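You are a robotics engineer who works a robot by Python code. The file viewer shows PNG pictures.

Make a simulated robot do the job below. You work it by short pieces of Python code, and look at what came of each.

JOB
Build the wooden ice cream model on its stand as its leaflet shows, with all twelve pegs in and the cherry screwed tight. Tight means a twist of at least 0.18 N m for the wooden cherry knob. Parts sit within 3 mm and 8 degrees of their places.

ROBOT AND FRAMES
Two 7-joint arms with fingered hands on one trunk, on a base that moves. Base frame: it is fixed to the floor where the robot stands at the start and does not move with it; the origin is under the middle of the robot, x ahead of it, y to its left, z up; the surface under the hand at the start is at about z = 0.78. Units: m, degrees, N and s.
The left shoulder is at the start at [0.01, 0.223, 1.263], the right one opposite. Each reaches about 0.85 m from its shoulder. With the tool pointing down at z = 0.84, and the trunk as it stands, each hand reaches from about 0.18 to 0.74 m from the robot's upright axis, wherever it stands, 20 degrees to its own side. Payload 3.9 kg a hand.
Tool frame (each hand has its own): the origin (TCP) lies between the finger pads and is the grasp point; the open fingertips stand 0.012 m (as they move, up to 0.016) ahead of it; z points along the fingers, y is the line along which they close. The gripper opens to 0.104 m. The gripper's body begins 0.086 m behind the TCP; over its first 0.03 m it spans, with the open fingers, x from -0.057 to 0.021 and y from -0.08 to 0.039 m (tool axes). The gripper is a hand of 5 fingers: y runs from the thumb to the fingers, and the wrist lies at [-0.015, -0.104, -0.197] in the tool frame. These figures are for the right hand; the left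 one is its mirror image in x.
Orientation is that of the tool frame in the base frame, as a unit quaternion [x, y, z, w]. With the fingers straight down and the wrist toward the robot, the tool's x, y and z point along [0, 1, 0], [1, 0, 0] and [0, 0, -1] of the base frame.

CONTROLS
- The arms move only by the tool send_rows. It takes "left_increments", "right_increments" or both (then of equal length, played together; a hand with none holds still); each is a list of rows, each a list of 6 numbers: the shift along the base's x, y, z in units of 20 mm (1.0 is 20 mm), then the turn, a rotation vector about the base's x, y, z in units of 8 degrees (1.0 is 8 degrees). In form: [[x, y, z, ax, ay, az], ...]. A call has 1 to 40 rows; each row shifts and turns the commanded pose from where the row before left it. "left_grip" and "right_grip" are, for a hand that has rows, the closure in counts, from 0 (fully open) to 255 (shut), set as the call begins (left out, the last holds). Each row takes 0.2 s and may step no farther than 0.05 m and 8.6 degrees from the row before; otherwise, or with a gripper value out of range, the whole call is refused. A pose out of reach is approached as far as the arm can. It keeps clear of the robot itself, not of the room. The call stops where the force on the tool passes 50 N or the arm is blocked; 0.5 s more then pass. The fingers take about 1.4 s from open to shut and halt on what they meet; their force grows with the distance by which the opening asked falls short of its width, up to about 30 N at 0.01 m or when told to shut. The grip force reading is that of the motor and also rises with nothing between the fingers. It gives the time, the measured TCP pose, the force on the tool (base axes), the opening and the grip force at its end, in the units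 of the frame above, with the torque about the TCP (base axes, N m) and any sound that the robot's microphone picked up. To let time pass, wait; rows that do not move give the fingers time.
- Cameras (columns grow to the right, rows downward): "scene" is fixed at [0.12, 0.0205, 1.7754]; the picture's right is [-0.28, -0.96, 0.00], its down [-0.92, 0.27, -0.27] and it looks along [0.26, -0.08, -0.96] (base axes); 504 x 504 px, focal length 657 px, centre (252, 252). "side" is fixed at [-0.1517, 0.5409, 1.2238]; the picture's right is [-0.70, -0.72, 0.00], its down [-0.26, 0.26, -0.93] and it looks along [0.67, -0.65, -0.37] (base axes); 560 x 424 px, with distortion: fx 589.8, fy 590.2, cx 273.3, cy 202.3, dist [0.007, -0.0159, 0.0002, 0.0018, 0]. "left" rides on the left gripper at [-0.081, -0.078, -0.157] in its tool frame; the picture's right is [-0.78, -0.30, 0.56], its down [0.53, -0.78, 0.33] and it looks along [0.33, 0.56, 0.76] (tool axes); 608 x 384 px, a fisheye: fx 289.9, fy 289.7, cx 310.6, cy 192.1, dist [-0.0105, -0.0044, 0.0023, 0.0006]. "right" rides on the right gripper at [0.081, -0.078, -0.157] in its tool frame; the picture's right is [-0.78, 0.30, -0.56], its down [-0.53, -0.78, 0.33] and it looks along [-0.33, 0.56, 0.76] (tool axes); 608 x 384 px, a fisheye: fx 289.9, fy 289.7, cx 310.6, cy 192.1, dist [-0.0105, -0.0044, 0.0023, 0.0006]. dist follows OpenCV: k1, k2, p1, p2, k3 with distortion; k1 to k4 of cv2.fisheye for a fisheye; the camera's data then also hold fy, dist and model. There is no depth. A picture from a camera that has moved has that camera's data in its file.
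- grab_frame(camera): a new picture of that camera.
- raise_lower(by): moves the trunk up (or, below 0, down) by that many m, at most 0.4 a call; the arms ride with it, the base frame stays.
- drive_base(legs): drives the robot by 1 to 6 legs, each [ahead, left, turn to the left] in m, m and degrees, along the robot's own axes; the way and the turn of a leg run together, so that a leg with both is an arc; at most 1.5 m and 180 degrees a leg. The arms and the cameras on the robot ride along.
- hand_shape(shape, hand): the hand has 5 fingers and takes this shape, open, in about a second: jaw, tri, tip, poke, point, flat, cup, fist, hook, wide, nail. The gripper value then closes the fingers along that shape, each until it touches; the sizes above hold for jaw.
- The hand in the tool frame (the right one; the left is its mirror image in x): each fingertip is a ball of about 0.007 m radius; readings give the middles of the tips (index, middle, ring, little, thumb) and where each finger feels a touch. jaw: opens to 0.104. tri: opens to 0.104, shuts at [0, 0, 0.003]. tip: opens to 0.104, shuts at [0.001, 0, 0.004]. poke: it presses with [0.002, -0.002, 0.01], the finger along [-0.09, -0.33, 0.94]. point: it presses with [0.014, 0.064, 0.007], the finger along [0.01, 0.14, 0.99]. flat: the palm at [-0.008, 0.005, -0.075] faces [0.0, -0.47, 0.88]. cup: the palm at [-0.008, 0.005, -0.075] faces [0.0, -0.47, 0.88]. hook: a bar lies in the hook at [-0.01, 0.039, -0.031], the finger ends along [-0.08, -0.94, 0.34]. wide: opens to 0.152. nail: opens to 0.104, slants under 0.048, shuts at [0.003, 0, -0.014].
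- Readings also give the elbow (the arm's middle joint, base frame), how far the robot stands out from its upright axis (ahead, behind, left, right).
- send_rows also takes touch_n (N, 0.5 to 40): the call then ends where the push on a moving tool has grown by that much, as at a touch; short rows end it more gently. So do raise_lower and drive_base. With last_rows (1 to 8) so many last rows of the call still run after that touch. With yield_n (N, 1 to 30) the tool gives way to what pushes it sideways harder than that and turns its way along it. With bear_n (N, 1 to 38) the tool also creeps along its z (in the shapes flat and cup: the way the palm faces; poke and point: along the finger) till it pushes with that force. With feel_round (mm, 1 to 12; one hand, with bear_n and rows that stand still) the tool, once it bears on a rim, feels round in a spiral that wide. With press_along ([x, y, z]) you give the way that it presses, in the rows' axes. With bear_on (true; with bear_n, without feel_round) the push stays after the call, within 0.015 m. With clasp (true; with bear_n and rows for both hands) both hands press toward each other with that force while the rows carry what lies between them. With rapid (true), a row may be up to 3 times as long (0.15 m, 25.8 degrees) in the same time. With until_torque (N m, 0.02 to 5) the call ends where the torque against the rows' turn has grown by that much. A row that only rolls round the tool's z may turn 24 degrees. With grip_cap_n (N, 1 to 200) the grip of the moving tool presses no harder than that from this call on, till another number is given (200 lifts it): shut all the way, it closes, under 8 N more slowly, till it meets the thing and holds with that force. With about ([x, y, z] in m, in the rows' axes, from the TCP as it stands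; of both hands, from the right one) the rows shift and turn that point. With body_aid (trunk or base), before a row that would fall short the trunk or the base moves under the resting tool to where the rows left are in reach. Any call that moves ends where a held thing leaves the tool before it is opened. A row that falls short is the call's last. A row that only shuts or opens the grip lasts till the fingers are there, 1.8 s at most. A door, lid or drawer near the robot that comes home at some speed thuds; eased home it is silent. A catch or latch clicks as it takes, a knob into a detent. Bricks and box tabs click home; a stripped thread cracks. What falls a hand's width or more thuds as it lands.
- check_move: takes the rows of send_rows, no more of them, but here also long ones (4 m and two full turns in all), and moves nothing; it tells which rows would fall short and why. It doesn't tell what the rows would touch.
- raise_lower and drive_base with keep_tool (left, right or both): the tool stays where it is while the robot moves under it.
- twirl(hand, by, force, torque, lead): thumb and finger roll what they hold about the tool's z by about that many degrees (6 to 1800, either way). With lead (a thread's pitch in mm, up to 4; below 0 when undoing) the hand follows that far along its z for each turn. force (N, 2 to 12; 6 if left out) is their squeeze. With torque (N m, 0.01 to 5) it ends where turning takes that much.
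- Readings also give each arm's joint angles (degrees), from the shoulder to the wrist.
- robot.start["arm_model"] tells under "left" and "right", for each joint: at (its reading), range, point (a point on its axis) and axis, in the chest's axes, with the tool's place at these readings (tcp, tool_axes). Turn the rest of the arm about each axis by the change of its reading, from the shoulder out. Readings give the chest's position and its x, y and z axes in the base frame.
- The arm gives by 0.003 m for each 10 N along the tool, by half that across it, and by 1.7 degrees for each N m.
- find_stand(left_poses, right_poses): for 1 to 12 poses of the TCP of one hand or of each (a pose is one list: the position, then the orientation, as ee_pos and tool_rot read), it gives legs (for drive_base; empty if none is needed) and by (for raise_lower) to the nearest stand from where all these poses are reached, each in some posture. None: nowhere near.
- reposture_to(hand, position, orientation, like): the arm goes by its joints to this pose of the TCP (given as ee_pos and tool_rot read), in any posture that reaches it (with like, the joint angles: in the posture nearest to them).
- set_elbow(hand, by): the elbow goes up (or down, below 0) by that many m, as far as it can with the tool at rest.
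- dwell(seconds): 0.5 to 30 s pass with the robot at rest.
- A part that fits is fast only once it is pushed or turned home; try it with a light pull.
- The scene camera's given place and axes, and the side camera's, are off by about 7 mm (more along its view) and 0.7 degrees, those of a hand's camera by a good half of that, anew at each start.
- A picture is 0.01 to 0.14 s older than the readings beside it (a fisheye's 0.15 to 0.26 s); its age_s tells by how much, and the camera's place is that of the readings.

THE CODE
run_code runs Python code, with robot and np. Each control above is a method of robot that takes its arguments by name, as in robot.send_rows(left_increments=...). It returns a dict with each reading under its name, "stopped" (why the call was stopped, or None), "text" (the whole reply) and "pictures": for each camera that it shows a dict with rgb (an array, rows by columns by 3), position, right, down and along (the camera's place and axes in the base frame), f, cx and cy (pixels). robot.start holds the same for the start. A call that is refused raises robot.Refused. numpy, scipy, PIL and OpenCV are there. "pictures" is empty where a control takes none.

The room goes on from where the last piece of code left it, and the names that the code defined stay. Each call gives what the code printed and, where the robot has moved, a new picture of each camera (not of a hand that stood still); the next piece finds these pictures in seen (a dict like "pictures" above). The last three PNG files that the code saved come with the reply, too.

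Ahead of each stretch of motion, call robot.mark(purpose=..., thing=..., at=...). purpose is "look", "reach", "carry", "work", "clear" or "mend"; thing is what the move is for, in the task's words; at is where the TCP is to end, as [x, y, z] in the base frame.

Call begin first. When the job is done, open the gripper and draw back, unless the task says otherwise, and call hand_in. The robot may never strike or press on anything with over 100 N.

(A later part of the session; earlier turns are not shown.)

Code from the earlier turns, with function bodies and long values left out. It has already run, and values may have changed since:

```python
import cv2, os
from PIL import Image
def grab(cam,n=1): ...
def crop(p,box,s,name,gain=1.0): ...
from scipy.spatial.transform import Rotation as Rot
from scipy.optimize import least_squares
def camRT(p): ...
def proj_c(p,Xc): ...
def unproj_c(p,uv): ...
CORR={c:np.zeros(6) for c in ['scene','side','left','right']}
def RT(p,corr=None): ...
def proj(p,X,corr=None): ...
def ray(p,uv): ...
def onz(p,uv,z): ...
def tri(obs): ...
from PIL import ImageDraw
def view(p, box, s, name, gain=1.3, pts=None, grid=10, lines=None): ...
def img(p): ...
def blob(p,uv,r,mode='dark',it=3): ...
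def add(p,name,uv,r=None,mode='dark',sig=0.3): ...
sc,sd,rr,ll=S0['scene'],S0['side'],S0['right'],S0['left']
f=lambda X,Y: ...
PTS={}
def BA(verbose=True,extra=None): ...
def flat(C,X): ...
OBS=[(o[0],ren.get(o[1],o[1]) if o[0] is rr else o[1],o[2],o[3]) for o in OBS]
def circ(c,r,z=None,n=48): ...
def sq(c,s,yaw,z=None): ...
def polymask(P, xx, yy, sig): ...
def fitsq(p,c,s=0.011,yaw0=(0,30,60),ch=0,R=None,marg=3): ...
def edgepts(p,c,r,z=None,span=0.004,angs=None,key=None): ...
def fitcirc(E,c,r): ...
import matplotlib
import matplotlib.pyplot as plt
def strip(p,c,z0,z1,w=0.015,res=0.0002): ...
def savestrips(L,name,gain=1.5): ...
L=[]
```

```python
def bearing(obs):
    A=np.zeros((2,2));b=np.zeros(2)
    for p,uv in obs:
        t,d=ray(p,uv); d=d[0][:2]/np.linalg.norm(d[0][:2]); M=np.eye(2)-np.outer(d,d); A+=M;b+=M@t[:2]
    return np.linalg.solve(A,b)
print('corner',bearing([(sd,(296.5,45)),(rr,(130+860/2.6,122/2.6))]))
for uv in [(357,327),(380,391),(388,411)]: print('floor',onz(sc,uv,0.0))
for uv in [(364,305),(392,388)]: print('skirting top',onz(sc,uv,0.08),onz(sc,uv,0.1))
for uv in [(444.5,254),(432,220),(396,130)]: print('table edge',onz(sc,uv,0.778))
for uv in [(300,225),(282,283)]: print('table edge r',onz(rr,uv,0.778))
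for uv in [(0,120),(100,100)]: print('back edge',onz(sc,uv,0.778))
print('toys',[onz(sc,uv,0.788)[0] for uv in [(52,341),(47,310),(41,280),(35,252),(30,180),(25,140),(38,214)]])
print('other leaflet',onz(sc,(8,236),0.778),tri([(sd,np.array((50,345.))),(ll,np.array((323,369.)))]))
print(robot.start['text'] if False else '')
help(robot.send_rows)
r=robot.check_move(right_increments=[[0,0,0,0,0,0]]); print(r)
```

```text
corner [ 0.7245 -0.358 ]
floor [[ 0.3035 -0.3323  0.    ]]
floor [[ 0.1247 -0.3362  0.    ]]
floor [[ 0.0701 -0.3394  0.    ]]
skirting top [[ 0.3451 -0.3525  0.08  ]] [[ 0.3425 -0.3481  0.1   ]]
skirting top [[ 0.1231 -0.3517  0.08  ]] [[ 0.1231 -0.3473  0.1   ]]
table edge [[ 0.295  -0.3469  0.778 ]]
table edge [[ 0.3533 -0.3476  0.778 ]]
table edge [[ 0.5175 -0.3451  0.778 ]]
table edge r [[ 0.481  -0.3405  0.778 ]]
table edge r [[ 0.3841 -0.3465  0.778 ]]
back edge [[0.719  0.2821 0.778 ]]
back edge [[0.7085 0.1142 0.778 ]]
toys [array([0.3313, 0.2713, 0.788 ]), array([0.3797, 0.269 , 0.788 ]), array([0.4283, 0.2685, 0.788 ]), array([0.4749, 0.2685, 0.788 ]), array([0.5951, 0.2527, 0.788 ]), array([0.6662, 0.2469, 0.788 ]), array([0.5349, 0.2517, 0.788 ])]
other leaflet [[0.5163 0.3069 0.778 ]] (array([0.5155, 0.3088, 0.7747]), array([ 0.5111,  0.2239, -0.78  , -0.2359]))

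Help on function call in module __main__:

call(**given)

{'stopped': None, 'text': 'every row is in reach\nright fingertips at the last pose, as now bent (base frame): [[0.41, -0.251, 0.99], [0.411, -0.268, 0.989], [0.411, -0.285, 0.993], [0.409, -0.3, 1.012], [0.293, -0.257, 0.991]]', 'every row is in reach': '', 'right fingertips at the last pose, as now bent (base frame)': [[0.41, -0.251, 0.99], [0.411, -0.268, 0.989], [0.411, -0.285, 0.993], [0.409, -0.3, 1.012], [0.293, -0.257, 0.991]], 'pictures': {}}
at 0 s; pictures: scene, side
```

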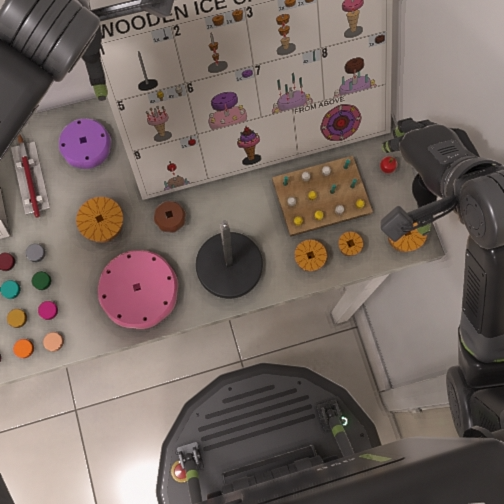

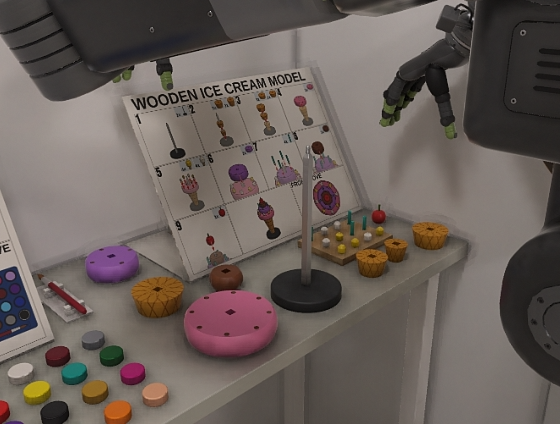

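```python
AM=robot.start['arm_model']
ST=dict(robot.start)
def chest(st=None):
    st=st or ST; return np.array(st['chest axes']).T,np.array(st['chest position'])
def fk(h,q,st=None):
    m=AM[h]; R=np.eye(3); t=np.zeros(3); pts=[]
    for i in range(7):
        a=np.array(m['axis'][i]); a=a/np.linalg.norm(a); p=np.array(m['point'][i]); pts.append(R@p+t)
        Ri=Rot.from_rotvec(a*np.radians(q[i]-m['at'][i])).as_matrix()
        t=R@(p-Ri@p)+t; R=R@Ri
    Rc,tc=chest(st); T=np.array(m['tool_axes']).T
    return Rc@(R@np.array(m['tcp'])+t)+tc, Rc@R@T, np.array(pts)@Rc.T+tc
R0=np.array([[0,1,0],[1,0,0],[0,0,-1.]]).T
def ori(h,yaw=0,lean=0,pitch=0):
    # lean>0: hand body leans to its little-finger side
    s=1 if h=='right' else -1
    return Rot.from_euler('z',yaw,degrees=True).as_matrix()@Rot.from_euler('y',pitch,degrees=True).as_matrix()@Rot.from_euler('x',s*lean,degrees=True).as_matrix()@R0
print(ori('right',0,30)@np.array([-0.015,-0.104,-0.197]),ori('left',0,30)@np.array([0.015,-0.104,-0.197]))
def ik(h,p,R,q0,w=None,st=None,fix=None):
    lo,hi=np.array(AM[h]['range']).T; q0=np.clip(np.array(q0,float),lo+1.1,hi-1.1)
    def res(q):
        a,B,pts=fk(h,q,st); o=[(a-p)*1000,Rot.from_matrix(B@R.T).as_rotvec()*200,(q-q0)*0.002]
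        if fix is not None: o.append([(q[fix[0]]-fix[1])*1.0])
        return np.concatenate(o)
    r=least_squares(res,q0,bounds=(lo+1,hi-1)); return r.x,np.linalg.norm(r.fun[:6])
def scan(h,p,R,j2s=(-10,0,10,20,30,45,60)):
    for j in j2s:
        q,e=ik(h,np.array(p),R,ST[h+'_joint angles'],fix=(1,j))
        if e<1: pts=fk(h,q)[2]; print('   ',np.round(q),'elbow',np.round(pts[3],3),'wrist',np.round(pts[5],3))
for nm,h,p,y,l in [('c1','right',(.347,-.204,.8),-25,30),('post hi','right',(.371,-.017,1.04),-25,30),('post lo','right',(.371,-.017,.815),-25,30),
   ('peg','right',(.44,-.24,.8),0,0),('pink top','right',(.371,-.017,.97),0,0),('pink top','right',(.371,-.017,.97),30,0),('c3','left',(.34,-.293,.8),-15,30),('cherry','left',(.458,-.307,.79),-35,10)]:
    print(nm,h,y,l); scan(h,p,ori(h,y,l))
```

```text
[-0.104  -0.1115  0.1631] [-0.104   0.1115  0.1631]
c1 right -25 30
    [-20. -10.  14. 118.  19. -55.  12.] elbow [-0.084 -0.172  0.953] wrist [ 0.205 -0.261  0.963]
    [-22.  -0.   7. 118.  16. -51.  25.] elbow [-0.096 -0.227  0.952] wrist [ 0.205 -0.261  0.963]
    [-23.  10.   0. 118.  13. -49.  38.] elbow [-0.097 -0.281  0.958] wrist [ 0.205 -0.261  0.963]
    [-22.  20.  -7. 118.   9. -47.  53.] elbow [-0.089 -0.334  0.97 ] wrist [ 0.205 -0.261  0.963]
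    [-20.  30. -15. 118.   4. -45.  68.] elbow [-0.071 -0.384  0.988] wrist [ 0.205 -0.261  0.963]
    [-12.  45. -31. 118.  -4. -45.  93.] elbow [-0.024 -0.449  1.026] wrist [ 0.205 -0.261  0.963]
    [ 16.  60. -70. 118. -14. -49. 126.] elbow [ 0.068 -0.499  1.092] wrist [ 0.205 -0.261  0.963]
post hi right -25 30
    [  10.  -10.  -33.  136.  -21. -106.   54.] elbow [ 0.085 -0.157  0.95 ] wrist [ 0.229 -0.074  1.203]
    [  18.   -0.  -38.  136.  -13. -109.   67.] elbow [ 0.124 -0.212  0.955] wrist [ 0.229 -0.074  1.203]
    [  27.   10.  -46.  136.   -3. -111.   83.] elbow [ 0.168 -0.267  0.978] wrist [ 0.229 -0.074  1.203]
    [  40.   20.  -57.  136.    9. -111.  101.] elbow [ 0.219 -0.321  1.027] wrist [ 0.229 -0.074  1.203]
    [ 75.  30. -90. 137.  29. -99. 136.] elbow [ 0.295 -0.369  1.184] wrist [ 0.229 -0.074  1.203]
post lo right -25 30
    [-16. -10. -21. 111. -21. -53.  53.] elbow [-0.06  -0.16   0.949] wrist [ 0.229 -0.074  0.978]
    [-11.  -0. -29. 111. -22. -58.  66.] elbow [-0.036 -0.215  0.938] wrist [ 0.229 -0.074  0.978]
    [ -4.  10. -39. 111. -21. -63.  80.] elbow [ 0.001 -0.269  0.938] wrist [ 0.229 -0.074  0.978]
    [  6.  20. -53. 111. -18. -68.  96.] elbow [ 0.056 -0.321  0.952] wrist [ 0.229 -0.074  0.978]
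    [ 37.  30. -90. 111.  -9. -75. 129.] elbow [ 0.188 -0.37   1.028] wrist [ 0.229 -0.074  0.978]
peg right 0 0
    [  3. -10.  14. 104.  -0. -69. -17.] elbow [ 0.049 -0.172  0.941] wrist [ 0.336 -0.255  0.997]
    [  2.   0.   6. 104.   3. -69.  -6.] elbow [ 0.04  -0.226  0.936] wrist [ 0.336 -0.255  0.997]
    [  2.  10.  -3. 104.   7. -68.   6.] elbow [ 0.039 -0.28   0.94 ] wrist [ 0.336 -0.255  0.997]
    [  3.  20. -12. 104.  10. -66.  17.] elbow [ 0.046 -0.332  0.955] wrist [ 0.336 -0.255  0.997]
    [  6.  30. -23. 104.  13. -64.  30.] elbow [ 0.061 -0.381  0.979] wrist [ 0.336 -0.255  0.997]
    [ 19.  45. -47. 104.  16. -59.  51.] elbow [ 0.104 -0.446  1.039] wrist [ 0.336 -0.255  0.997]
pink top right 0 0
    [  12.  -10.  -35.  124.  -23. -106.   23.] elbow [ 0.093 -0.156  0.952] wrist [ 0.267 -0.032  1.167]
    [  20.   -0.  -43.  124.  -12. -110.   37.] elbow [ 0.137 -0.211  0.96 ] wrist [ 0.267 -0.032  1.167]
    [  31.   10.  -53.  124.    1. -112.   54.] elbow [ 0.189 -0.265  0.99 ] wrist [ 0.267 -0.032  1.167]
    [  51.   20.  -72.  124.   20. -108.   78.] elbow [ 0.258 -0.319  1.069] wrist [ 0.267 -0.032  1.167]
pink top right 30 0
    [  11.  -10.  -24.  125.   -1. -103.   -6.] elbow [ 0.09  -0.159  0.951] wrist [ 0.288 -0.082  1.167]
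    [  16.   -0.  -31.  125.    7. -102.    6.] elbow [ 0.119 -0.214  0.953] wrist [ 0.288 -0.082  1.167]
    [ 23.  10. -39. 125.  15. -99.  19.] elbow [ 0.153 -0.269  0.97 ] wrist [ 0.288 -0.082  1.167]
    [ 33.  20. -50. 125.  23. -95.  33.] elbow [ 0.193 -0.322  1.008] wrist [ 0.288 -0.082  1.167]
    [ 52.  30. -70. 125.  32. -85.  52.] elbow [ 0.247 -0.372  1.088] wrist [ 0.288 -0.082  1.167]
c3 left -15 30
    [ 41. -12. -90.  67.   7. -46.  94.] elbow [0.217 0.135 1.022] wrist [ 0.268 -0.158  0.963]
cherry left -35 10
at 0 s; pictures: none, as the robot has not moved
```

```python
LOG=[]
def upd(r,show=True):
    for k,v in r.items():
        if k not in('pictures','text'): ST[k]=v
    LOG.append({k:v for k,v in r.items() if k!='pictures'})
    if show: print(r['text'])
    return r
robot.mark(purpose='reach',thing='smallest cone ring',at=[0.347,-0.204,0.80])
r=upd(robot.hand_shape(shape='tip',hand='right'))
```

```text
t: 0.9
left_ee_pos: [0.601, 0.0802, 1.0784]
left_tool_rot: [0.707, 0.707, -0.001, -0.001]
left_ft_force: [-0.8, -0.4, 0.0]
left_ft_torque: [-0.01, 0.01, -0.01]
left_finger_gap: 0.1037
left_grasp_force: 0.1
left_shape: jaw
left_fingertips: [[-0.0053, 0.0574, 0.0023], [0.0109, 0.0593, 0.0047], [0.0275, 0.0604, -0.0003], [0.0424, 0.0568, -0.0191], [-0.0001, -0.0593, 0.0012]]
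left_joint angles: [73.8, 20.5, -62.0, 82.6, 41.5, -86.3, 50.9]
left_elbow: [0.3119, 0.3211, 1.1865]
right_ee_pos: [0.3528, -0.2566, 0.9923]
right_tool_rot: [0.707, 0.707, 0.0, 0.0]
right_ft_force: [-0.1, 0.4, -0.2]
right_ft_torque: [0.0, -0.01, 0.01]
right_finger_gap: 0.1028
right_grasp_force: 0.2
right_shape: tip
right_fingertips: [[0.0007, 0.058, 0.0031], [-0.0089, -0.0039, -0.0422], [-0.0255, -0.0085, -0.0504], [-0.0371, -0.008, -0.0551], [0.0, -0.0592, 0.0017]]
right_joint angles: [7.1, 8.8, 8.1, 140.2, 12.4, -110.8, 1.8]
right_elbow: [0.07, -0.2773, 0.9465]
trunk travel left (down, up): [-0.377, 0.014]
robot x, y, heading: [0.0057, -0.002, 0.1]
stands out: [0.675, 0.313, 0.399, 0.333]
chest position: [-0.0277, -0.0017, 1.2621]
chest axes: [[1.0, 0.0, -0.0024], [0.0, 1.0, 0.0003], [0.0024, -0.0003, 1.0]]
at 1 s; pictures: scene, side
```

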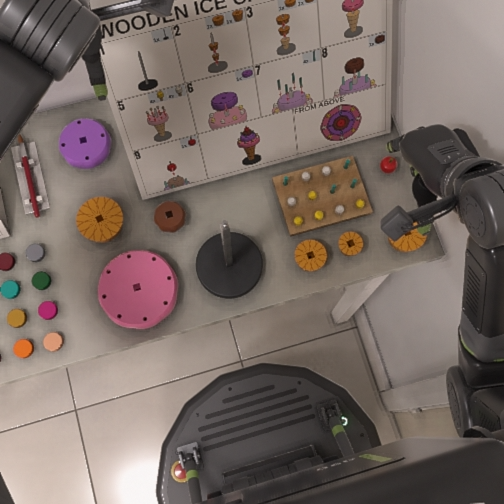

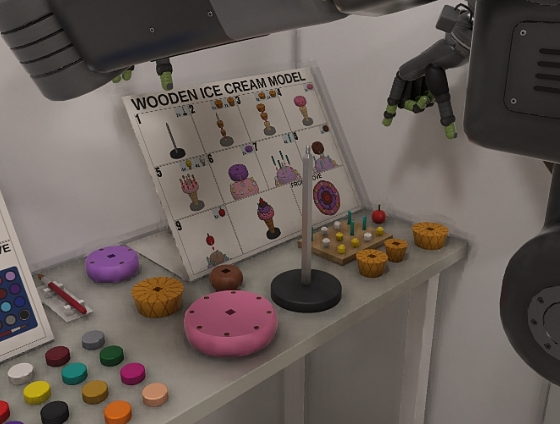

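```python
from scipy.spatial.transform import Slerp
def pose(h,st=None):
    st=st or ST; return np.array(st[h+'_ee_pos']),Rot.from_quat(st[h+'_tool_rot']).as_matrix()
def ang(A,B): return np.degrees(Rot.from_matrix(A@B.T).magnitude())
def plan(p0,Ra,wps,v=0.03,w=6.5,blend=0.03,ease=True,nmin=1):
    # wps: list of (p,R); corners rounded, time shared between shift and turn
    P=[np.array(p0,float)]+[np.array(a[0],float) for a in wps]; Rs=[Ra]
    for a in wps: Rs.append(Rs[-1] if a[1] is None else a[1])
    T=np.concatenate([[0],np.cumsum([max(np.linalg.norm(P[i+1]-P[i])/v,ang(Rs[i+1],Rs[i])/w,1e-4) for i in range(len(wps))])])
    sl=Slerp(T,Rot.from_matrix(Rs)); P=np.array(P)
    n=max(nmin,int(np.ceil(T[-1]+(1.5 if ease and T[-1]>1 else 0))))
    wt=np.ones(n)
    if ease and n>=4: wt[0]=0.5; wt[-1]=0.35; wt[-2]=0.7
    ts=np.cumsum(wt)/wt.sum()*T[-1]; out=[]
    for t in ts:
        b=min(blend/v,t,T[-1]-t) if len(wps)>1 else 0; tt=np.clip(t+np.linspace(-b,b,9),0,T[-1])
        out.append((np.array([np.interp(tt,T,P[:,k]).mean() for k in range(3)]),sl(tt).mean().as_matrix()))
    return out
def torows(p0,Ra,tr):
    rows=[]
    for p,R in tr:
        rows.append(list((p-p0)/0.02)+list(np.degrees(Rot.from_matrix(R@Ra.T).as_rotvec())/8)); p0,Ra=p,R
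    return [[float(x) for x in r] for r in rows]
def G(gap): return int(np.clip(round(255*(1-gap/0.104)),0,255))
def ypl(h,R):
    e=Rot.from_matrix(R@R0.T).as_euler('ZYX',degrees=True); return np.array([e[0],e[2]*(1 if h=='right' else -1),e[1]])
def brief(r,hs):
    for h in hs:
        p,R=pose(h); print('t',r['t'],h,p,'yaw/lean/pitch',np.round(ypl(h,R),2),'F',r[h+'_ft_force'],'T',r[h+'_ft_torque'],'gap',r[h+'_finger_gap'],'gf',r[h+'_grasp_force'],'\n   q',r[h+'_joint angles'],'elbow',r[h+'_elbow'],'stopped',r['stopped'])
    known=('t','left_ee_pos','left_tool_rot','left_ft_force','left_ft_torque','left_finger_gap','left_grasp_force','left_shape','left_fingertips','left_joint angles','left_elbow','trunk travel left (down, up)','robot x, y, heading','stands out','chest position','chest axes')
    for l in r['text'].split('\n'):
        k=l.split(':')[0]
        if k.replace('right_','left_') not in known: print('   >',l)
def mkrows(h,wps,hold=0,**kw):
    p0,Ra=pose(h); return torows(p0,Ra,plan(p0,Ra,wps,**kw))+[[0.]*6]*hold
def go(h,wps,gap=None,grip=None,v=0.03,w=6.5,blend=0.03,ease=True,nmin=1,hold=0,check=True,other=None,**kw):
    rows=mkrows(h,wps,hold=hold,v=v,w=w,blend=blend,ease=ease,nmin=nmin); a={h+'_increments':rows}; hs=[h]
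    if other:
        h2='left' if h=='right' else 'right'; hs.append(h2)
        r2=mkrows(h2,other['wps'],v=other.get('v',0.03),nmin=other.get('nmin',len(rows)-hold)); n=max(len(rows),len(r2))
        a={h+'_increments':rows+[[0.]*6]*(n-len(rows)),h2+'_increments':r2+[[0.]*6]*(n-len(r2))}
    if check:
        c=robot.check_move(**a)
        if 'every row is in reach' not in c['text'] or 'short' in c['text']: print(c['text']); raise RuntimeError('not in reach')
    if gap is not None: grip=G(gap)
    if grip is not None: a[h+'_grip']=grip
    if other and 'grip' in other: a[h2+'_grip']=other['grip']
    r=upd(robot.send_rows(**a,**kw),False); brief(r,hs); return r
def pic(cam,n=2,tag=''):
    p=grab(cam,n); p['cam']=cam; p['tag']=tag; p['st']=dict(ST); return p
pts=fk('right',ST['right_joint angles'])[2]
ls=[proj(sc,circ(pts[5],r)) for r in (0.03,0.04)]+[proj(sc,circ(pts[3],r)) for r in (0.045,0.06)]+[proj(sc,np.array([pts[3],pts[5]]))]
view(sc,(380,100,504,460),3,'a.png',1.5,lines=ls,grid=20)
pl=fk('left',ST['left_joint angles'])[2]
view(sc,(0,0,200,170),4,'b.png',1.5,lines=[proj(sc,circ(pl[5],r)) for r in (0.03,0.04)]+[proj(sc,np.array([pl[3],pl[5]]))],grid=20)
for y in (-10,-15): print(np.array([.347,-.204,.8])+ori('right',y,27)@np.array([-0.015,-0.104,-0.197]))
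```

```text
[ 0.2267 -0.2872  0.9687]
[ 0.2199 -0.2764  0.9687]
at 1 s; pictures: a.png, b.png
```

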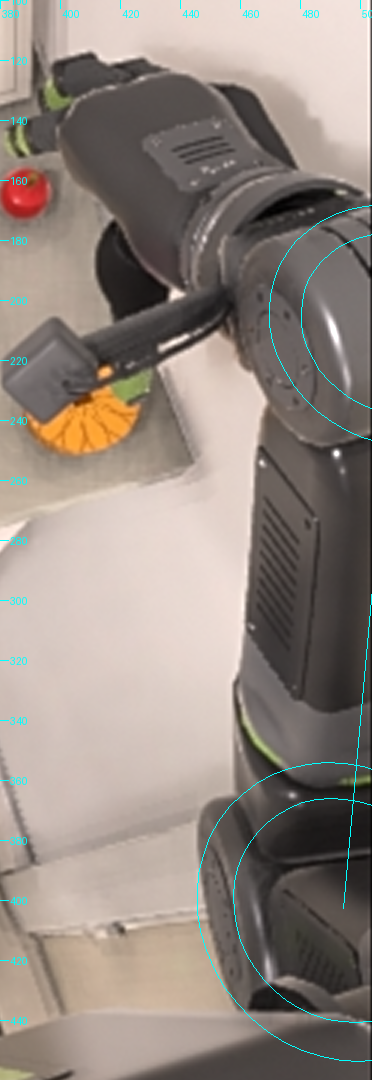

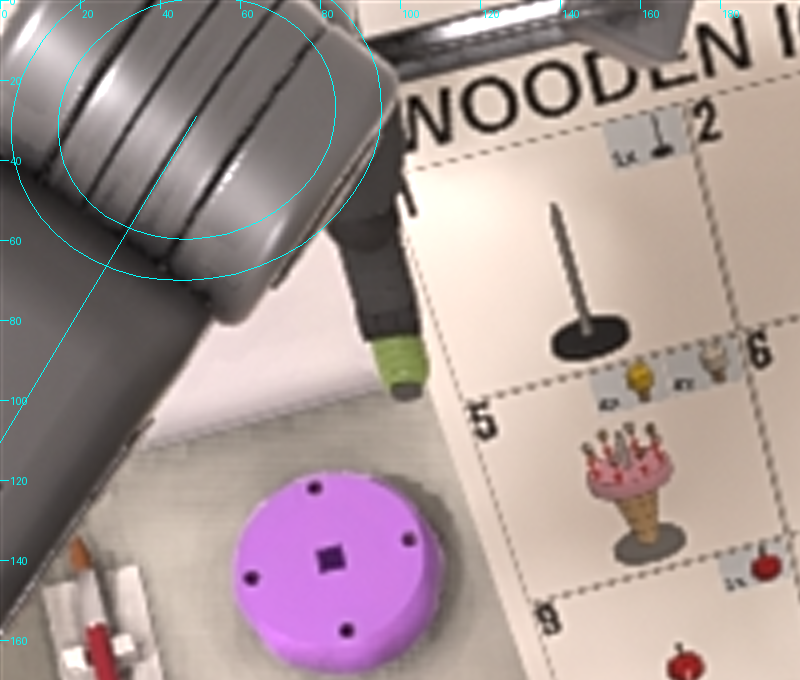

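```python
Rg=ori('right',-16,27)
robot.mark(purpose='reach',thing='smallest cone ring',at=[0.347,-0.204,0.80])
r=go('right',[((0.347,-0.200,0.87),Rg)],gap=0.058,v=0.025,w=5)
print(r['right_fingertips'])
p1=pic('right',3,'pre c1')
view(p1,(130,90,430,384),3.6,'a.png',1.5,pts=proj(p1,np.array([PTS[n] for n in PTS])),grid=20)
```

```text
t 3.6 right [ 0.3469 -0.2009  0.8705] yaw/lean/pitch [-16.27  27.16   0.17] F [0.3, -0.6, 0.1] T [-0.03, 0.03, 0.01] gap 0.0572 gf 0.1 
   q [-18.4, 11.5, 3.7, 129.1, 20.8, -66.5, 29.9] elbow [-0.0749, -0.2911, 0.9536] stopped None
   > right joints allow a turn about the tool's z of: [40.0, -240.0]
[[-0.0005, 0.036, 0.0039], [-0.0097, -0.0042, -0.0467], [-0.0253, -0.0072, -0.0547], [-0.0371, -0.0082, -0.0623], [-0.0006, -0.0377, 0.0034]]
at 4 s; pictures: scene, right, side, a.png
```

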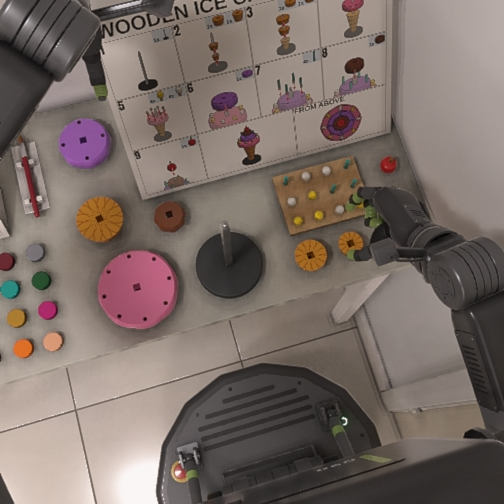

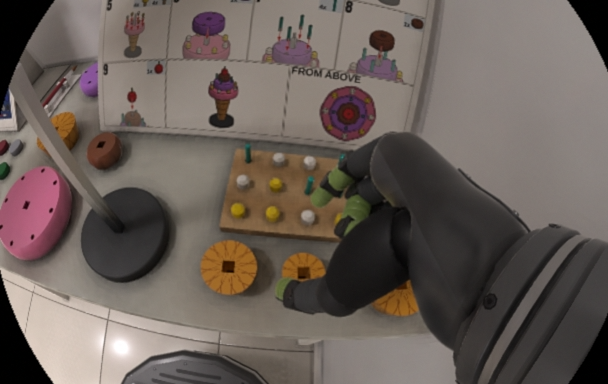

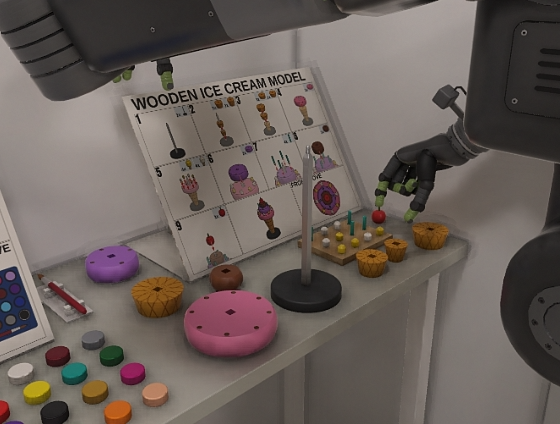

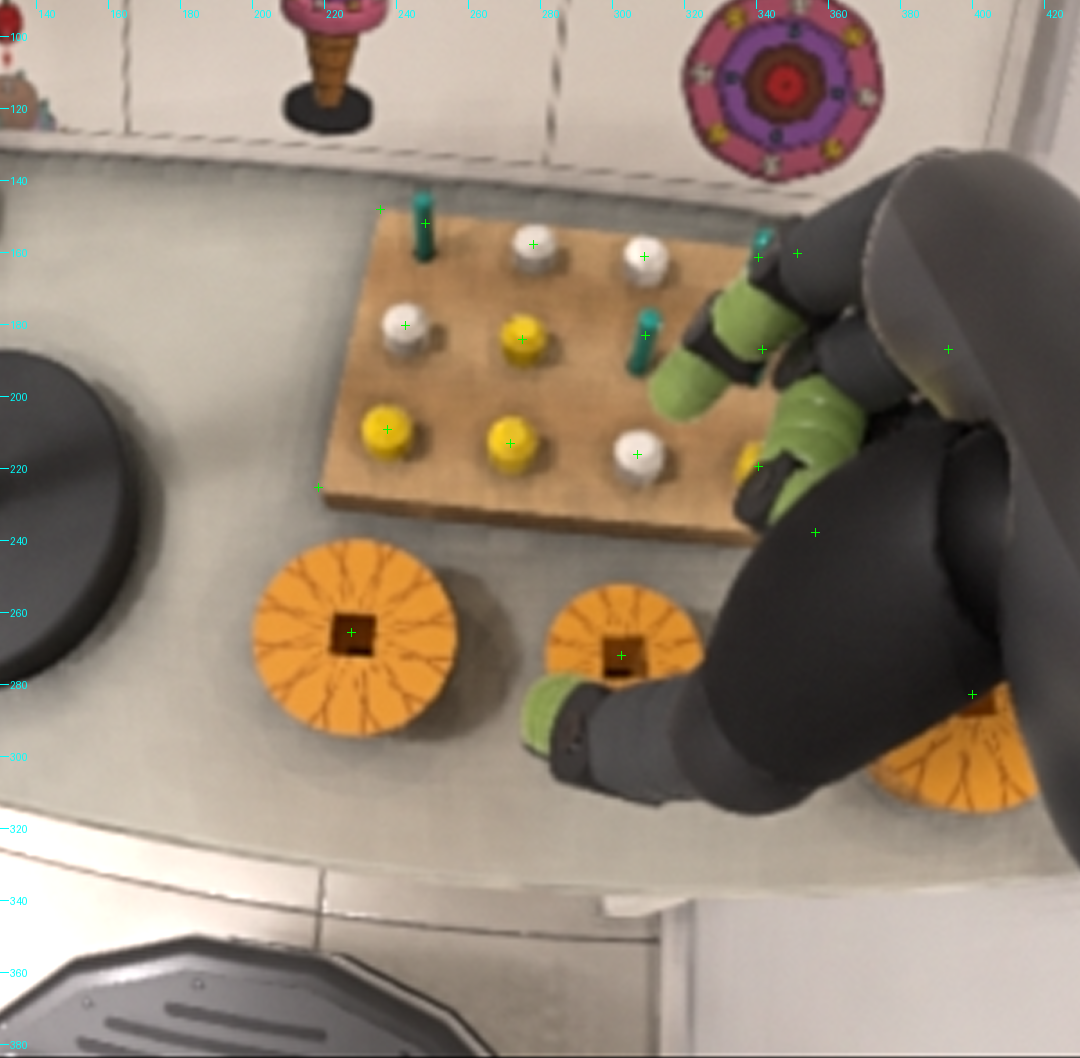

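```python
def pxr(p,X,r):
    R,t=RT(p); d=X-t; d/=np.linalg.norm(d); e=np.cross(d,[0.3,0.2,1]); e/=np.linalg.norm(e); e2=np.cross(d,e); u=proj(p,X)[0]
    return max(np.linalg.norm(proj(p,X+e*r)[0]-u),np.linalg.norm(proj(p,X+e2*r)[0]-u))
def auto(p,names):
    for n in names:
        X=PTS[n]; uv=proj(p,X)[0]
        if n[0]=='w': add(p,n,uv,pxr(p,X,0.009)+1,'white',0.7)
        elif n[0]=='y': add(p,n,uv,pxr(p,X,0.009)+1,'yellow',0.6)
        elif n in('c1','c2','c3','c4','pk','pu','br'):
            c,s_,yw,b,e=fitsq(p,X,0.0105); print(n,c-X,round(s_,2),round(yw,1),round(e,1)); add(p,n,proj(p,c)[0],sig=0.25)
        elif n[:2] in('pk','pu'): add(p,n,uv,pxr(p,X,0.0035)+1.2,'dark',0.3)
auto(p1,['c2','br','pk','pk7','pk6','pk5','pk4','w3','w4','y1','y2','y3','w2','w1'])
f=lambda X,Y:(130+X/3.6,90+Y/3.6)
add(p1,'bA',f(383,211),sig=.8); add(p1,'bD',f(321,490),sig=.8); add(p1,'g1',f(424,228),sig=.8); add(p1,'g3',f(644,343),sig=.8)
def toolpose(p):
    # tool pose from the finer camera readings
    h=p['cam']; R,t=camRT(p); return t-R@HE[h][0].T@HE[h][1], R@HE[h][0].T
HE={}
for h,p in (('right',p1),('left',ll)):
    tp,tR=pose(h); R,t=camRT(p); HE[h]=(tR.T@R,tR.T@(t-tp)); print(HE[h])
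tp,tR=pose('right',robot.start); R,t=camRT(rr); print(tR.T@R,tR.T@(t-tp))
s=BA(extra=flat)
for n in ['c1','c2','c3','c4','tip','pk','y2']: print(n,PTS[n],s[n]*1e3)
def tips(h,st=None):
    st=st or ST; tp,tR=pose(h,st); return np.array(st[h+'_fingertips'])@tR.T+tp
def ball(p,X,r):
    R,t=RT(p); d=X-t; d/=np.linalg.norm(d); e=np.cross(d,[0.3,0.2,1]); e/=np.linalg.norm(e); e2=np.cross(d,e); a=np.linspace(0,2*np.pi,25)
    return proj(p,X+r*np.cos(a)[:,None]*e+r*np.sin(a)[:,None]*e2)
T=tips('right')
view(p1,(260,150,380,320),6,'a.png',1.7,lines=[ball(p1,T[i],0.007) for i in (0,4)])
sd1=pic('side',3); sc1=pic('scene',3)
view(sd1,(360,165,440,245),10,'b.png',1.7,lines=[ball(sd1,T[i],0.007) for i in (0,4)])
view(sc1,(335,180,405,275),10,'c.png',1.7,lines=[ball(sc1,T[i],0.007) for i in (0,4)])
```

```text
c2 [-0.0006 -0.0003  0.    ] 10.72 3.1 5.4
br [-0.0005  0.0006  0.    ] 10.12 1.3 1.6
pk [-0.0006  0.0004  0.    ] 10.05 0.4 3.5
moved w2 right [309.0569 161.1822] [309.5214 159.0663]
moved w1 right [278.2932 158.0104] [278.5605 154.7335]
(array([[-0.7751, -0.5364, -0.3339],
       [ 0.2977, -0.7761,  0.5559],
       [-0.5573,  0.3315,  0.7613]]), array([ 0.0818, -0.0776, -0.1557]))
(array([[-0.7767,  0.5339,  0.3342],
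       [-0.2937, -0.7764,  0.5576],
       [ 0.5572,  0.3349,  0.7598]]), array([-0.0806, -0.0795, -0.1564]))
[[-0.776  -0.5343 -0.335 ]
 [ 0.2959 -0.7776  0.5548]
 [-0.557   0.3314  0.7615]] [ 0.0822 -0.0758 -0.1565]
scene [-0.4953 -1.7966  3.2099] [-0.297  -0.0377 -0.3269] +- [2.7902 2.9196 3.8316]
side [-2.5929  2.5738  6.5814] [ 0.2415 -0.6253  0.2351] +- [2.3325 2.5308 3.961 ]
left [-1.0012  1.9707 -2.2115] [-0.1296  0.0178  0.2264] +- [1.6648 1.928  1.7306]
right [-0.8365  1.4709  1.5905] [ 0.0957 -0.205  -0.1103] +- [1.1232 1.2417 1.8491]
scene  37 rms 0.18 []
side  36 rms 0.27 []
right  26 rms 0.19 []
left  13 rms 0.35 []
right pre c1 18 rms 0.65 [('w2', [-0.3, 1.8]), ('w1', [-0.2, 3.0])]
c1 [ 0.3467 -0.2021  0.8069] [1.8855 1.1979 1.9861]
c2 [ 0.3461 -0.1378  0.8068] [1.8168 0.9279 1.9592]
c3 [ 0.3397 -0.2912  0.807 ] [1.9515 1.6474 2.0074]
c4 [0.4927 0.1581 0.8069] [2.186  1.3102 1.941 ]
tip [ 0.3708 -0.0166  1.003 ] [1.7916 0.918  1.391 ]
pk [0.3702 0.1276 0.8111] [1.8674 1.2173 1.8606]
y2 [ 0.4059 -0.1372  0.7987] [2.0088 0.9081 2.0589]
at 4 s; pictures: a.png, b.png, c.png
```

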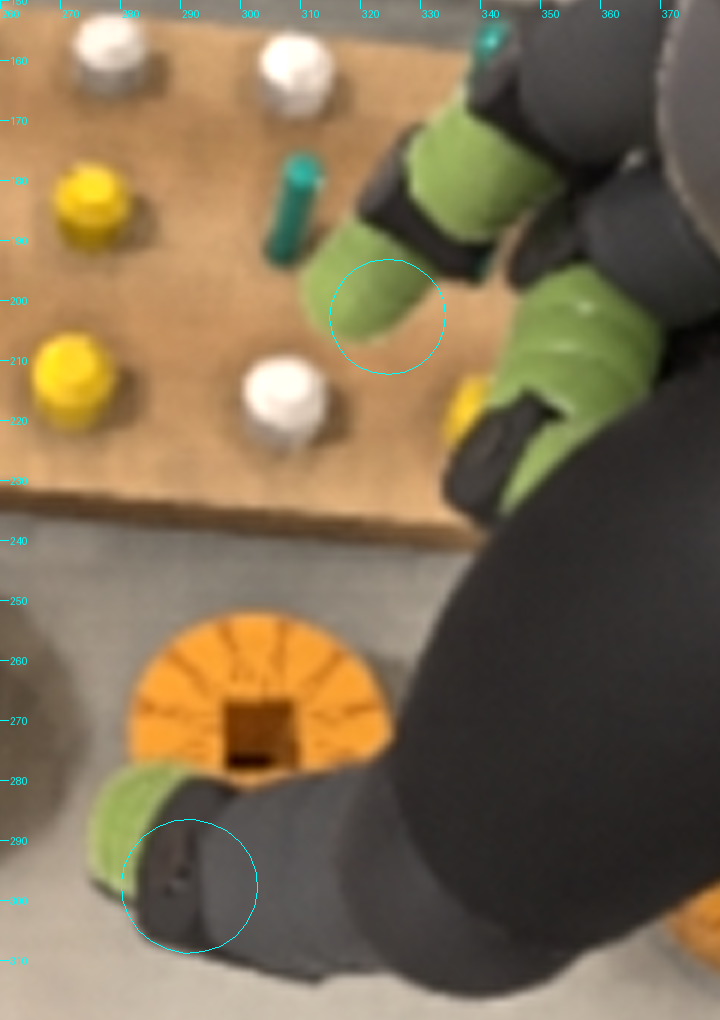

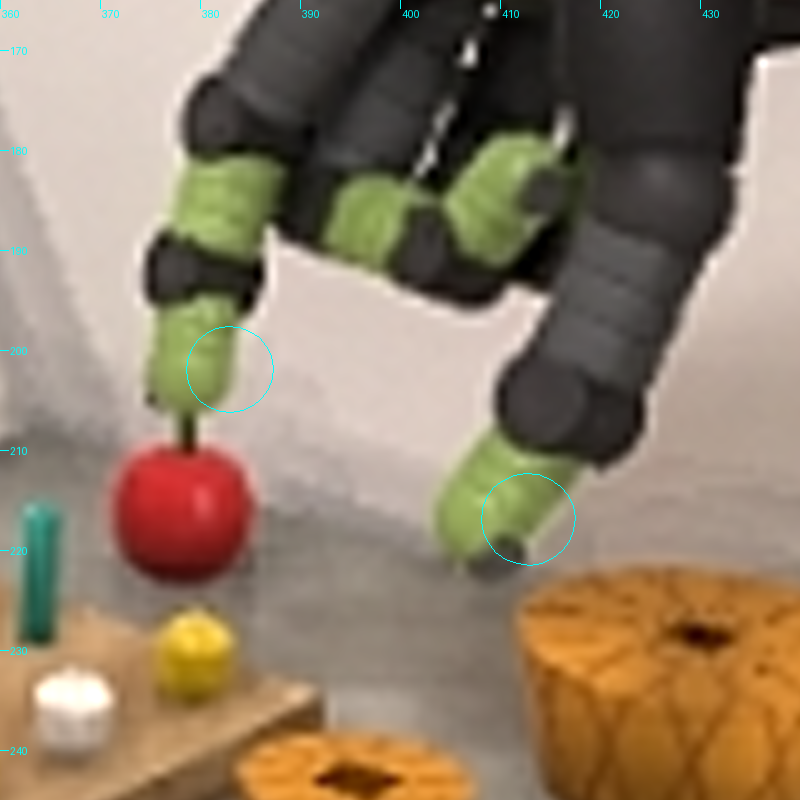

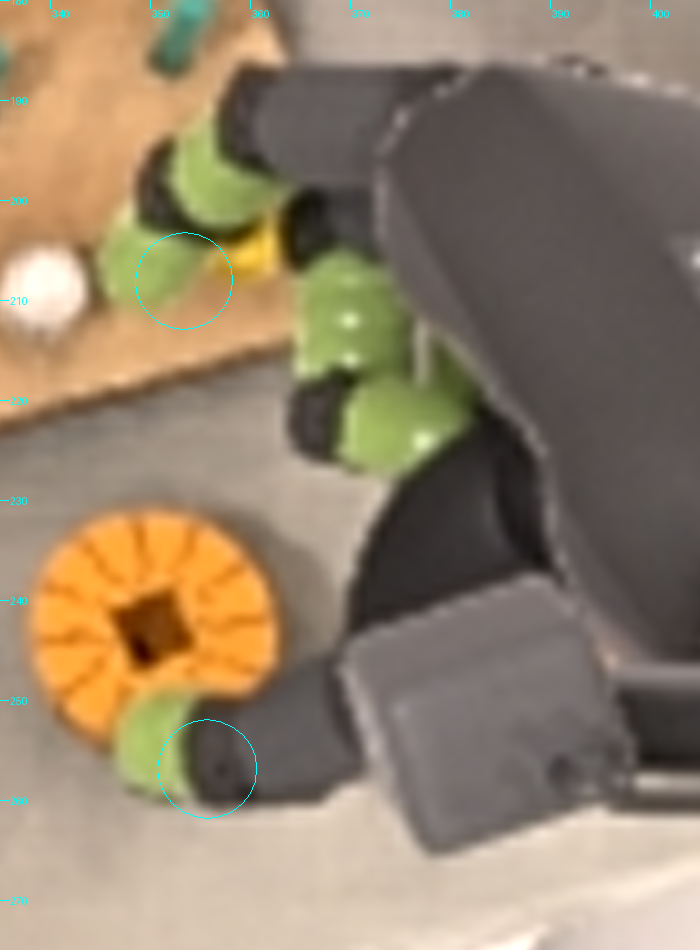

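```python
r=robot.grab_frame(camera='right'); print(r['text']); print({k:v for k,v in r['pictures']['right'].items() if k!='rgb'})
print({k:v for k,v in p1.items() if k in('position','right','down','along')})
print({k:v for k,v in seen['right'].items() if k in('position','right','down','along')})
Xi=tri([(p1,np.array((318.3,198.3))),(sd1,np.array((379,202.))),(sc1,np.array((349.3,206.3)))]); print(Xi,T[0])
Xt=tri([(p1,np.array((284.5,289.))),(sd1,np.array((408.5,216.5))),(sc1,np.array((351.8,254.3)))]); print(Xt,T[4])
tp,tR=pose('right'); print(tR.T@(Xi[0]-tp),tR.T@(Xt[0]-tp))
print(fk('right',ST['right_joint angles'])[0],tp,ST['chest position'],ST['chest axes'])
```

```text
taken
{'position': array([ 0.2734, -0.1777,  1.0466]), 'right': array([ 0.0218, -0.9897,  0.1413]), 'down': array([-0.8379, -0.0951, -0.5375]), 'along': array([ 0.5454, -0.1067, -0.8313]), 'f': 289.9, 'cx': 310.6, 'cy': 192.1, 'fy': 289.7, 'dist': array([-0.0105, -0.0044,  0.0023,  0.0006]), 'model': 'fisheye', 'age_s': 0.228}
{'position': array([ 0.2734, -0.1777,  1.0466]), 'right': array([ 0.0218, -0.9897,  0.1413]), 'down': array([-0.8379, -0.0951, -0.5375]), 'along': array([ 0.5454, -0.1067, -0.8313])}
{'position': array([ 0.2734, -0.1777,  1.0466]), 'right': array([ 0.0218, -0.9897,  0.1413]), 'down': array([-0.8379, -0.0951, -0.5375]), 'along': array([ 0.5454, -0.1067, -0.8313])}
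(array([ 0.3858, -0.2051,  0.8662]), array([-0.0417, -0.3433,  0.2512,  0.3437,  0.1733,  0.2869])) [ 0.3818 -0.2097  0.8667]
(array([ 0.3161, -0.1848,  0.868 ]), array([ 0.1099,  0.0987, -0.2012, -0.1063, -0.1873,  0.0456])) [ 0.311  -0.1894  0.8673]
[0.0042 0.0385 0.0069] [ 0.0049 -0.0341  0.0054]
[ 0.3453 -0.1999  0.8716] [ 0.3469 -0.2009  0.8705] [-0.0292, -0.0001, 1.2625] [[1.0, 0.0, -0.0019], [0.0, 1.0, 0.0003], [0.0019, -0.0003, 1.0]]
at 4 s; pictures: none, as the robot has not moved
```

```python
def mosaic(items,name,cols=3):
    ims=[view(p,(c[0]-r,c[1]-r,c[0]+r,c[1]+r),200/r,None,gain,**kw) for p,c,r,gain,kw in items]
    W=400; im=Image.new('RGB',(W*min(cols,len(ims)),W*((len(ims)+cols-1)//cols)))
    for i,k in enumerate(ims): im.paste(k,(W*(i%cols),W*(i//cols)))
    im.save(name)
for h,pc,nm in (('right',rr,'a.png'),('left',ll,'b.png')):
    T0=tips(h,robot.start); it=[]
    for i in (0,4):
        for p in (pc,sd,sc):
            c=np.round(proj(p,T0[i])[0]); print(h,i,p['cam'],c); it.append((p,c,20,1.8,dict(lines=[ball(p,T0[i],0.007)],grid=5)))
    mosaic(it,nm)
```

```text
right 0 right [326. 177.]
right 0 side [388. 121.]
right 0 scene [390. 148.]
right 4 right [280. 332.]
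right 4 side [455. 132.]
right 4 scene [427. 230.]
left 0 left [300. 170.]
left 0 side [129.  74.]
left 0 scene [86.  8.]
left 4 left [346. 318.]
left 4 side [170.  83.]
left 4 scene [103.  91.]
at 4 s; pictures: a.png, b.png
```

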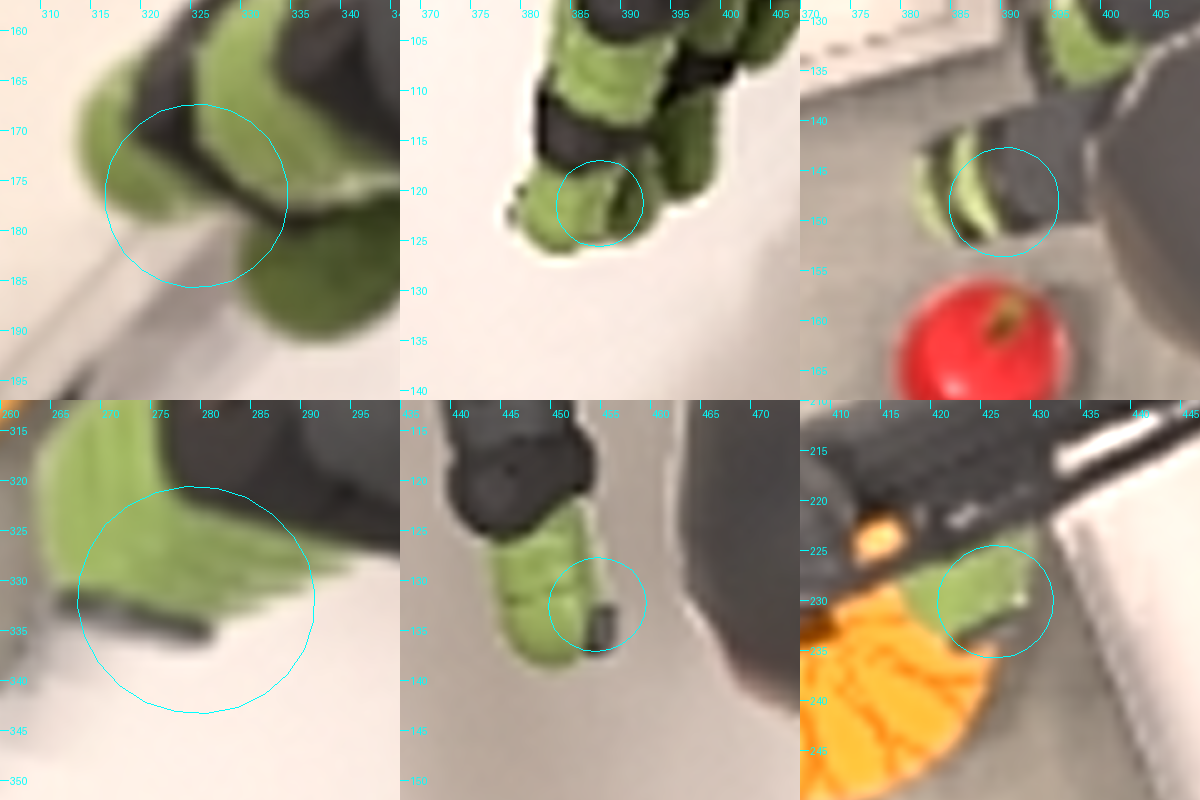

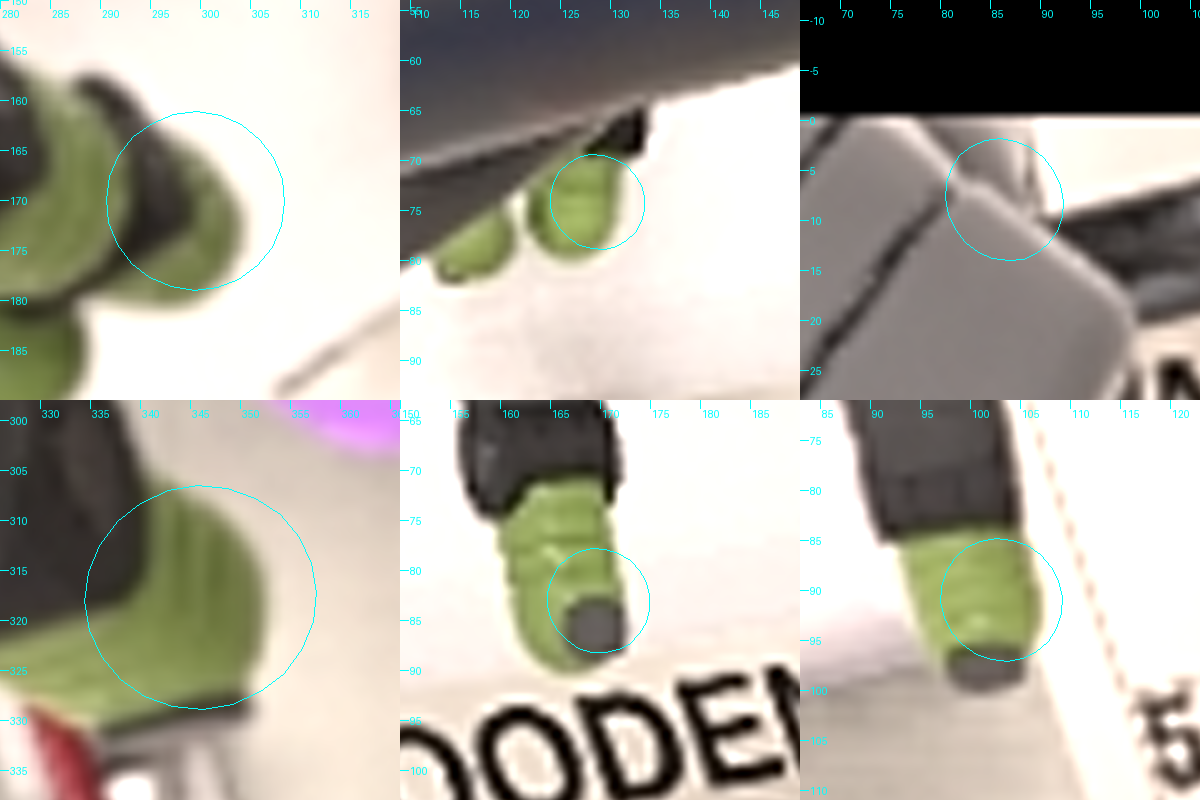

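```python
PRI={}   # name -> (X, sigma)
def addtip(name,X,obs,sig=0.001):
    PRI[name]=(np.array(X),sig); PTS[name]=np.array(X)
    for p,uv in obs: add(p,name,uv,sig=0.5 if p['cam'] in('scene','side') else 0.9)
TR=tips('right',robot.start); TL=tips('left',robot.start)
addtip('Ri0',TR[0],[(rr,(321,171)),(sd,(384,122)),(sc,(386,148))]); addtip('Rt0',TR[4],[(rr,(273.5,323)),(sd,(450.3,133)),(sc,(422.5,228.5))])
addtip('Li0',TL[0],[(ll,(295.5,172.5)),(sd,(126.5,75.5))]); addtip('Lt0',TL[4],[(ll,(341,318)),(sd,(167,85)),(sc,(101,92))])
addtip('Ri1',T[0],[(p1,(318.3,198.3)),(sd,(379,202)),(sc,(349.3,206.3))]); addtip('Rt1',T[4],[(p1,(284.5,289)),(sd,(408.5,216.5)),(sc,(351.8,254.3))])
OBS=[o for o in OBS if not (o[0] is p1 and o[1] in('w1','w2'))]
def RT(p,corr=None,own=None):
    R,t=camRT(p); c=CORR[p['cam']] if corr is None else corr
    own=p.get('own') if own is None else own
    if own is not None: c=c+own
    return R@Rot.from_rotvec(c[3:]).as_matrix(), t+R@c[:3]
def proj(p,X,corr=None,own=None):
    R,t=RT(p,corr,own); return proj_c(p,(np.atleast_2d(X)-t)@R)
def BA(verbose=True,extra=flat,ps=0.0004,pr=0.06):
    names=sorted({o[1] for o in OBS}); names=[n for n in names if sum(o[1]==n for o in OBS)>=2 or n in PRI]
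    for n in names:
        if n not in PTS: PTS[n]=tri([(o[0],o[2]) for o in OBS if o[1]==n])[0]
    cams=['scene','side','left','right']; idx={n:i for i,n in enumerate(names)}
    groups={}
    for o in OBS:
        if o[1] in idx: groups.setdefault(id(o[0]),[o[0],[],[],[],[]]); g=groups[id(o[0])]; g[1].append(idx[o[1]]); g[2].append(o[2]); g[3].append(o[3]); g[4].append(o[1])
    Gs=[(g[0],np.array(g[1]),np.array(g[2]),np.array(g[3]),g[4]) for g in groups.values()]
    hp=[i for i,g in enumerate(Gs) if g[0]['cam'] in('left','right')]; n0=24+6*len(hp)
    pri={'scene':[.006,.006,.01]+[np.radians(.7)]*3,'side':[.006,.006,.01]+[np.radians(.7)]*3,'left':[.004]*3+[np.radians(.4)]*3,'right':[.004]*3+[np.radians(.4)]*3}
    po=np.array([ps]*3+[np.radians(pr)]*3)
    def res(x):
        C={c:x[6*i:6*i+6] for i,c in enumerate(cams)}; X=x[n0:].reshape(-1,3); out=[]; O={g:x[24+6*i:30+6*i] for i,g in enumerate(hp)}
        for j,(p,ii,uv,sg,nm) in enumerate(Gs): out.append(((proj(p,X[ii],C[p['cam']],O.get(j))-uv)/sg[:,None]).ravel())
        for c in cams: out.append(C[c]/np.array(pri[c]))
        for j in hp: out.append(O[j]/po)
        for n in PRI:
            if n in idx: out.append((X[idx[n]]-PRI[n][0])/PRI[n][1])
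        if extra: out.append(extra(C,{n:X[i] for n,i in idx.items()}))
        return np.concatenate(out)
    x0=np.concatenate([CORR[c] for c in cams]+[Gs[j][0].get('own',np.zeros(6)) for j in hp]+[PTS[n] for n in names])
    r=least_squares(res,x0,loss='soft_l1',f_scale=2,x_scale=0.001)
    for i,c in enumerate(cams): CORR[c]=r.x[6*i:6*i+6]
    for i,j in enumerate(hp): Gs[j][0]['own']=r.x[24+6*i:30+6*i]
    for n,i in idx.items(): PTS[n]=r.x[n0+3*i:n0+3+3*i]
    cov=np.linalg.inv(r.jac.T@r.jac); sdv=np.sqrt(np.diag(cov))
    if verbose:
        for i,c in enumerate(cams): print(c,np.round(CORR[c][:3]*1000,1),np.round(np.degrees(CORR[c][3:]),2),'+-',np.round(sdv[6*i:6*i+3]*1000,1))
        for p,ii,uv,sg,nm in Gs:
            e=proj(p,np.array([PTS[n] for n in nm]))-uv; o=p.get('own',np.zeros(6))
            print(p['cam'],p.get('tag',''),len(nm),'rms %.2f'%np.sqrt((e**2).mean()),np.round(o[:3]*1e3,1),np.round(np.degrees(o[3:]),2),[(n,np.round(k,1).tolist()) for n,k,s in zip(nm,e,sg) if np.abs(k).max()>2.5*s])
    return {n:sdv[n0+3*i:n0+3+3*i] for n,i in idx.items()}
s=BA()
for n in PRI: print(n,np.round((PTS[n]-PRI[n][0])*1e3,1))
for n in ['c1','c2','c3','c4','tip','pk','y2','bA']: print(n,PTS[n],s[n]*1e3)
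```

```text
scene [-0.2 -3.2 -5.2] [-0.52  0.18 -0.22] +- [2.4 2.7 1.9]
side [-1.4  2.9  0.7] [ 0.28 -0.41  0.29] +- [2.2 2.7 2.1]
left [ 1.7  0.1 -6.2] [-0.24  0.01  0.44] +- [1.1 1.2 1.2]
right [ 3.2  4.6 -1.7] [-0.1  -0.22 -0.09] +- [0.8 0.9 1. ]
scene  42 rms 0.15 [0. 0. 0.] [0. 0. 0.] []
side  42 rms 0.24 [0. 0. 0.] [0. 0. 0.] []
right  28 rms 0.23 [-0.1  0.5 -0. ] [-0.05 -0.04 -0.04] []
left  15 rms 0.33 [ 0.  0. -0.] [-0.01  0.    0.01] []
right pre c1 18 rms 0.29 [ 0.2 -0.4  0. ] [0.04 0.04 0.04] []
Ri0 [-0.2  0.2  0. ]
Rt0 [-0.1 -0.2  0. ]
Li0 [-0.   0.3 -0. ]
Lt0 [-0.2  0.8 -0.7]
Ri1 [ 0.3  0.3 -0.1]
Rt1 [0.9 0.3 0.4]
c1 [ 0.3424 -0.2065  0.8066] [0.7156 0.6856 0.8467]
c2 [ 0.3422 -0.1416  0.8065] [0.6634 0.5774 0.8124]
c3 [ 0.3353 -0.2966  0.8066] [0.8109 0.9142 0.8724]
c4 [0.4902 0.1561 0.8067] [1.0816 0.882  0.8365]
tip [ 0.3679 -0.0191  1.0043] [0.8026 0.773  0.8835]
pk [0.3668 0.1258 0.8109] [0.9538 0.8268 0.8917]
y2 [ 0.4023 -0.1411  0.7982] [0.7922 0.674  0.9478]
bA [ 0.4861 -0.1245  0.7906] [0.9939 0.8105 1.1093]
at 4 s; pictures: none, as the robot has not moved
```

```python
PIN=np.array([0.0,0.0,0.0037])
def tcp_for(X,R,off=PIN): return np.array(X)-R@off
g=tcp_for(PTS['c1']-[0,0,0.007],Rg)
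robot.mark(purpose='reach',thing='smallest cone ring',at=list(g))
r=go('right',[(g+[0,0,0.03],Rg),(g,Rg)],v=0.018,blend=0.01)
print(g, tips('right')[[0,4]])
p2=pic('right',3,'at c1')
print(fitsq(p2,PTS['c1'],0.0105))
T=tips('right')
view(p2,(240,170,380,320),6,'a.png',1.6,lines=[ball(p2,T[i],0.007) for i in (0,4)]+[proj(p2,circ(PTS['c1'],0.0187))])
```

```text
t 5.2 right [ 0.3405 -0.2079  0.8031] yaw/lean/pitch [-15.76  26.86  -0.17] F [-0.8, 0.4, -0.2] T [0.01, 0.0, -0.02] gap 0.0572 gf 0.0 
   q [-22.0, 13.3, 1.7, 118.6, 22.0, -52.3, 27.2] elbow [-0.0899, -0.299, 0.9606] stopped None
   > right joints allow a turn about the tool's z of: [30.0, -40.0]
[ 0.342  -0.2081  0.8029] [[ 0.3755 -0.2164  0.7995]
 [ 0.3045 -0.1967  0.7997]]
(array([ 0.3411, -0.2068,  0.8066]), np.float64(10.548958390453873), np.float64(5.2498082794263325), np.float64(0.8925488691339228), np.float64(4.575860234785836))
at 5 s; pictures: scene, right, side, a.png
```

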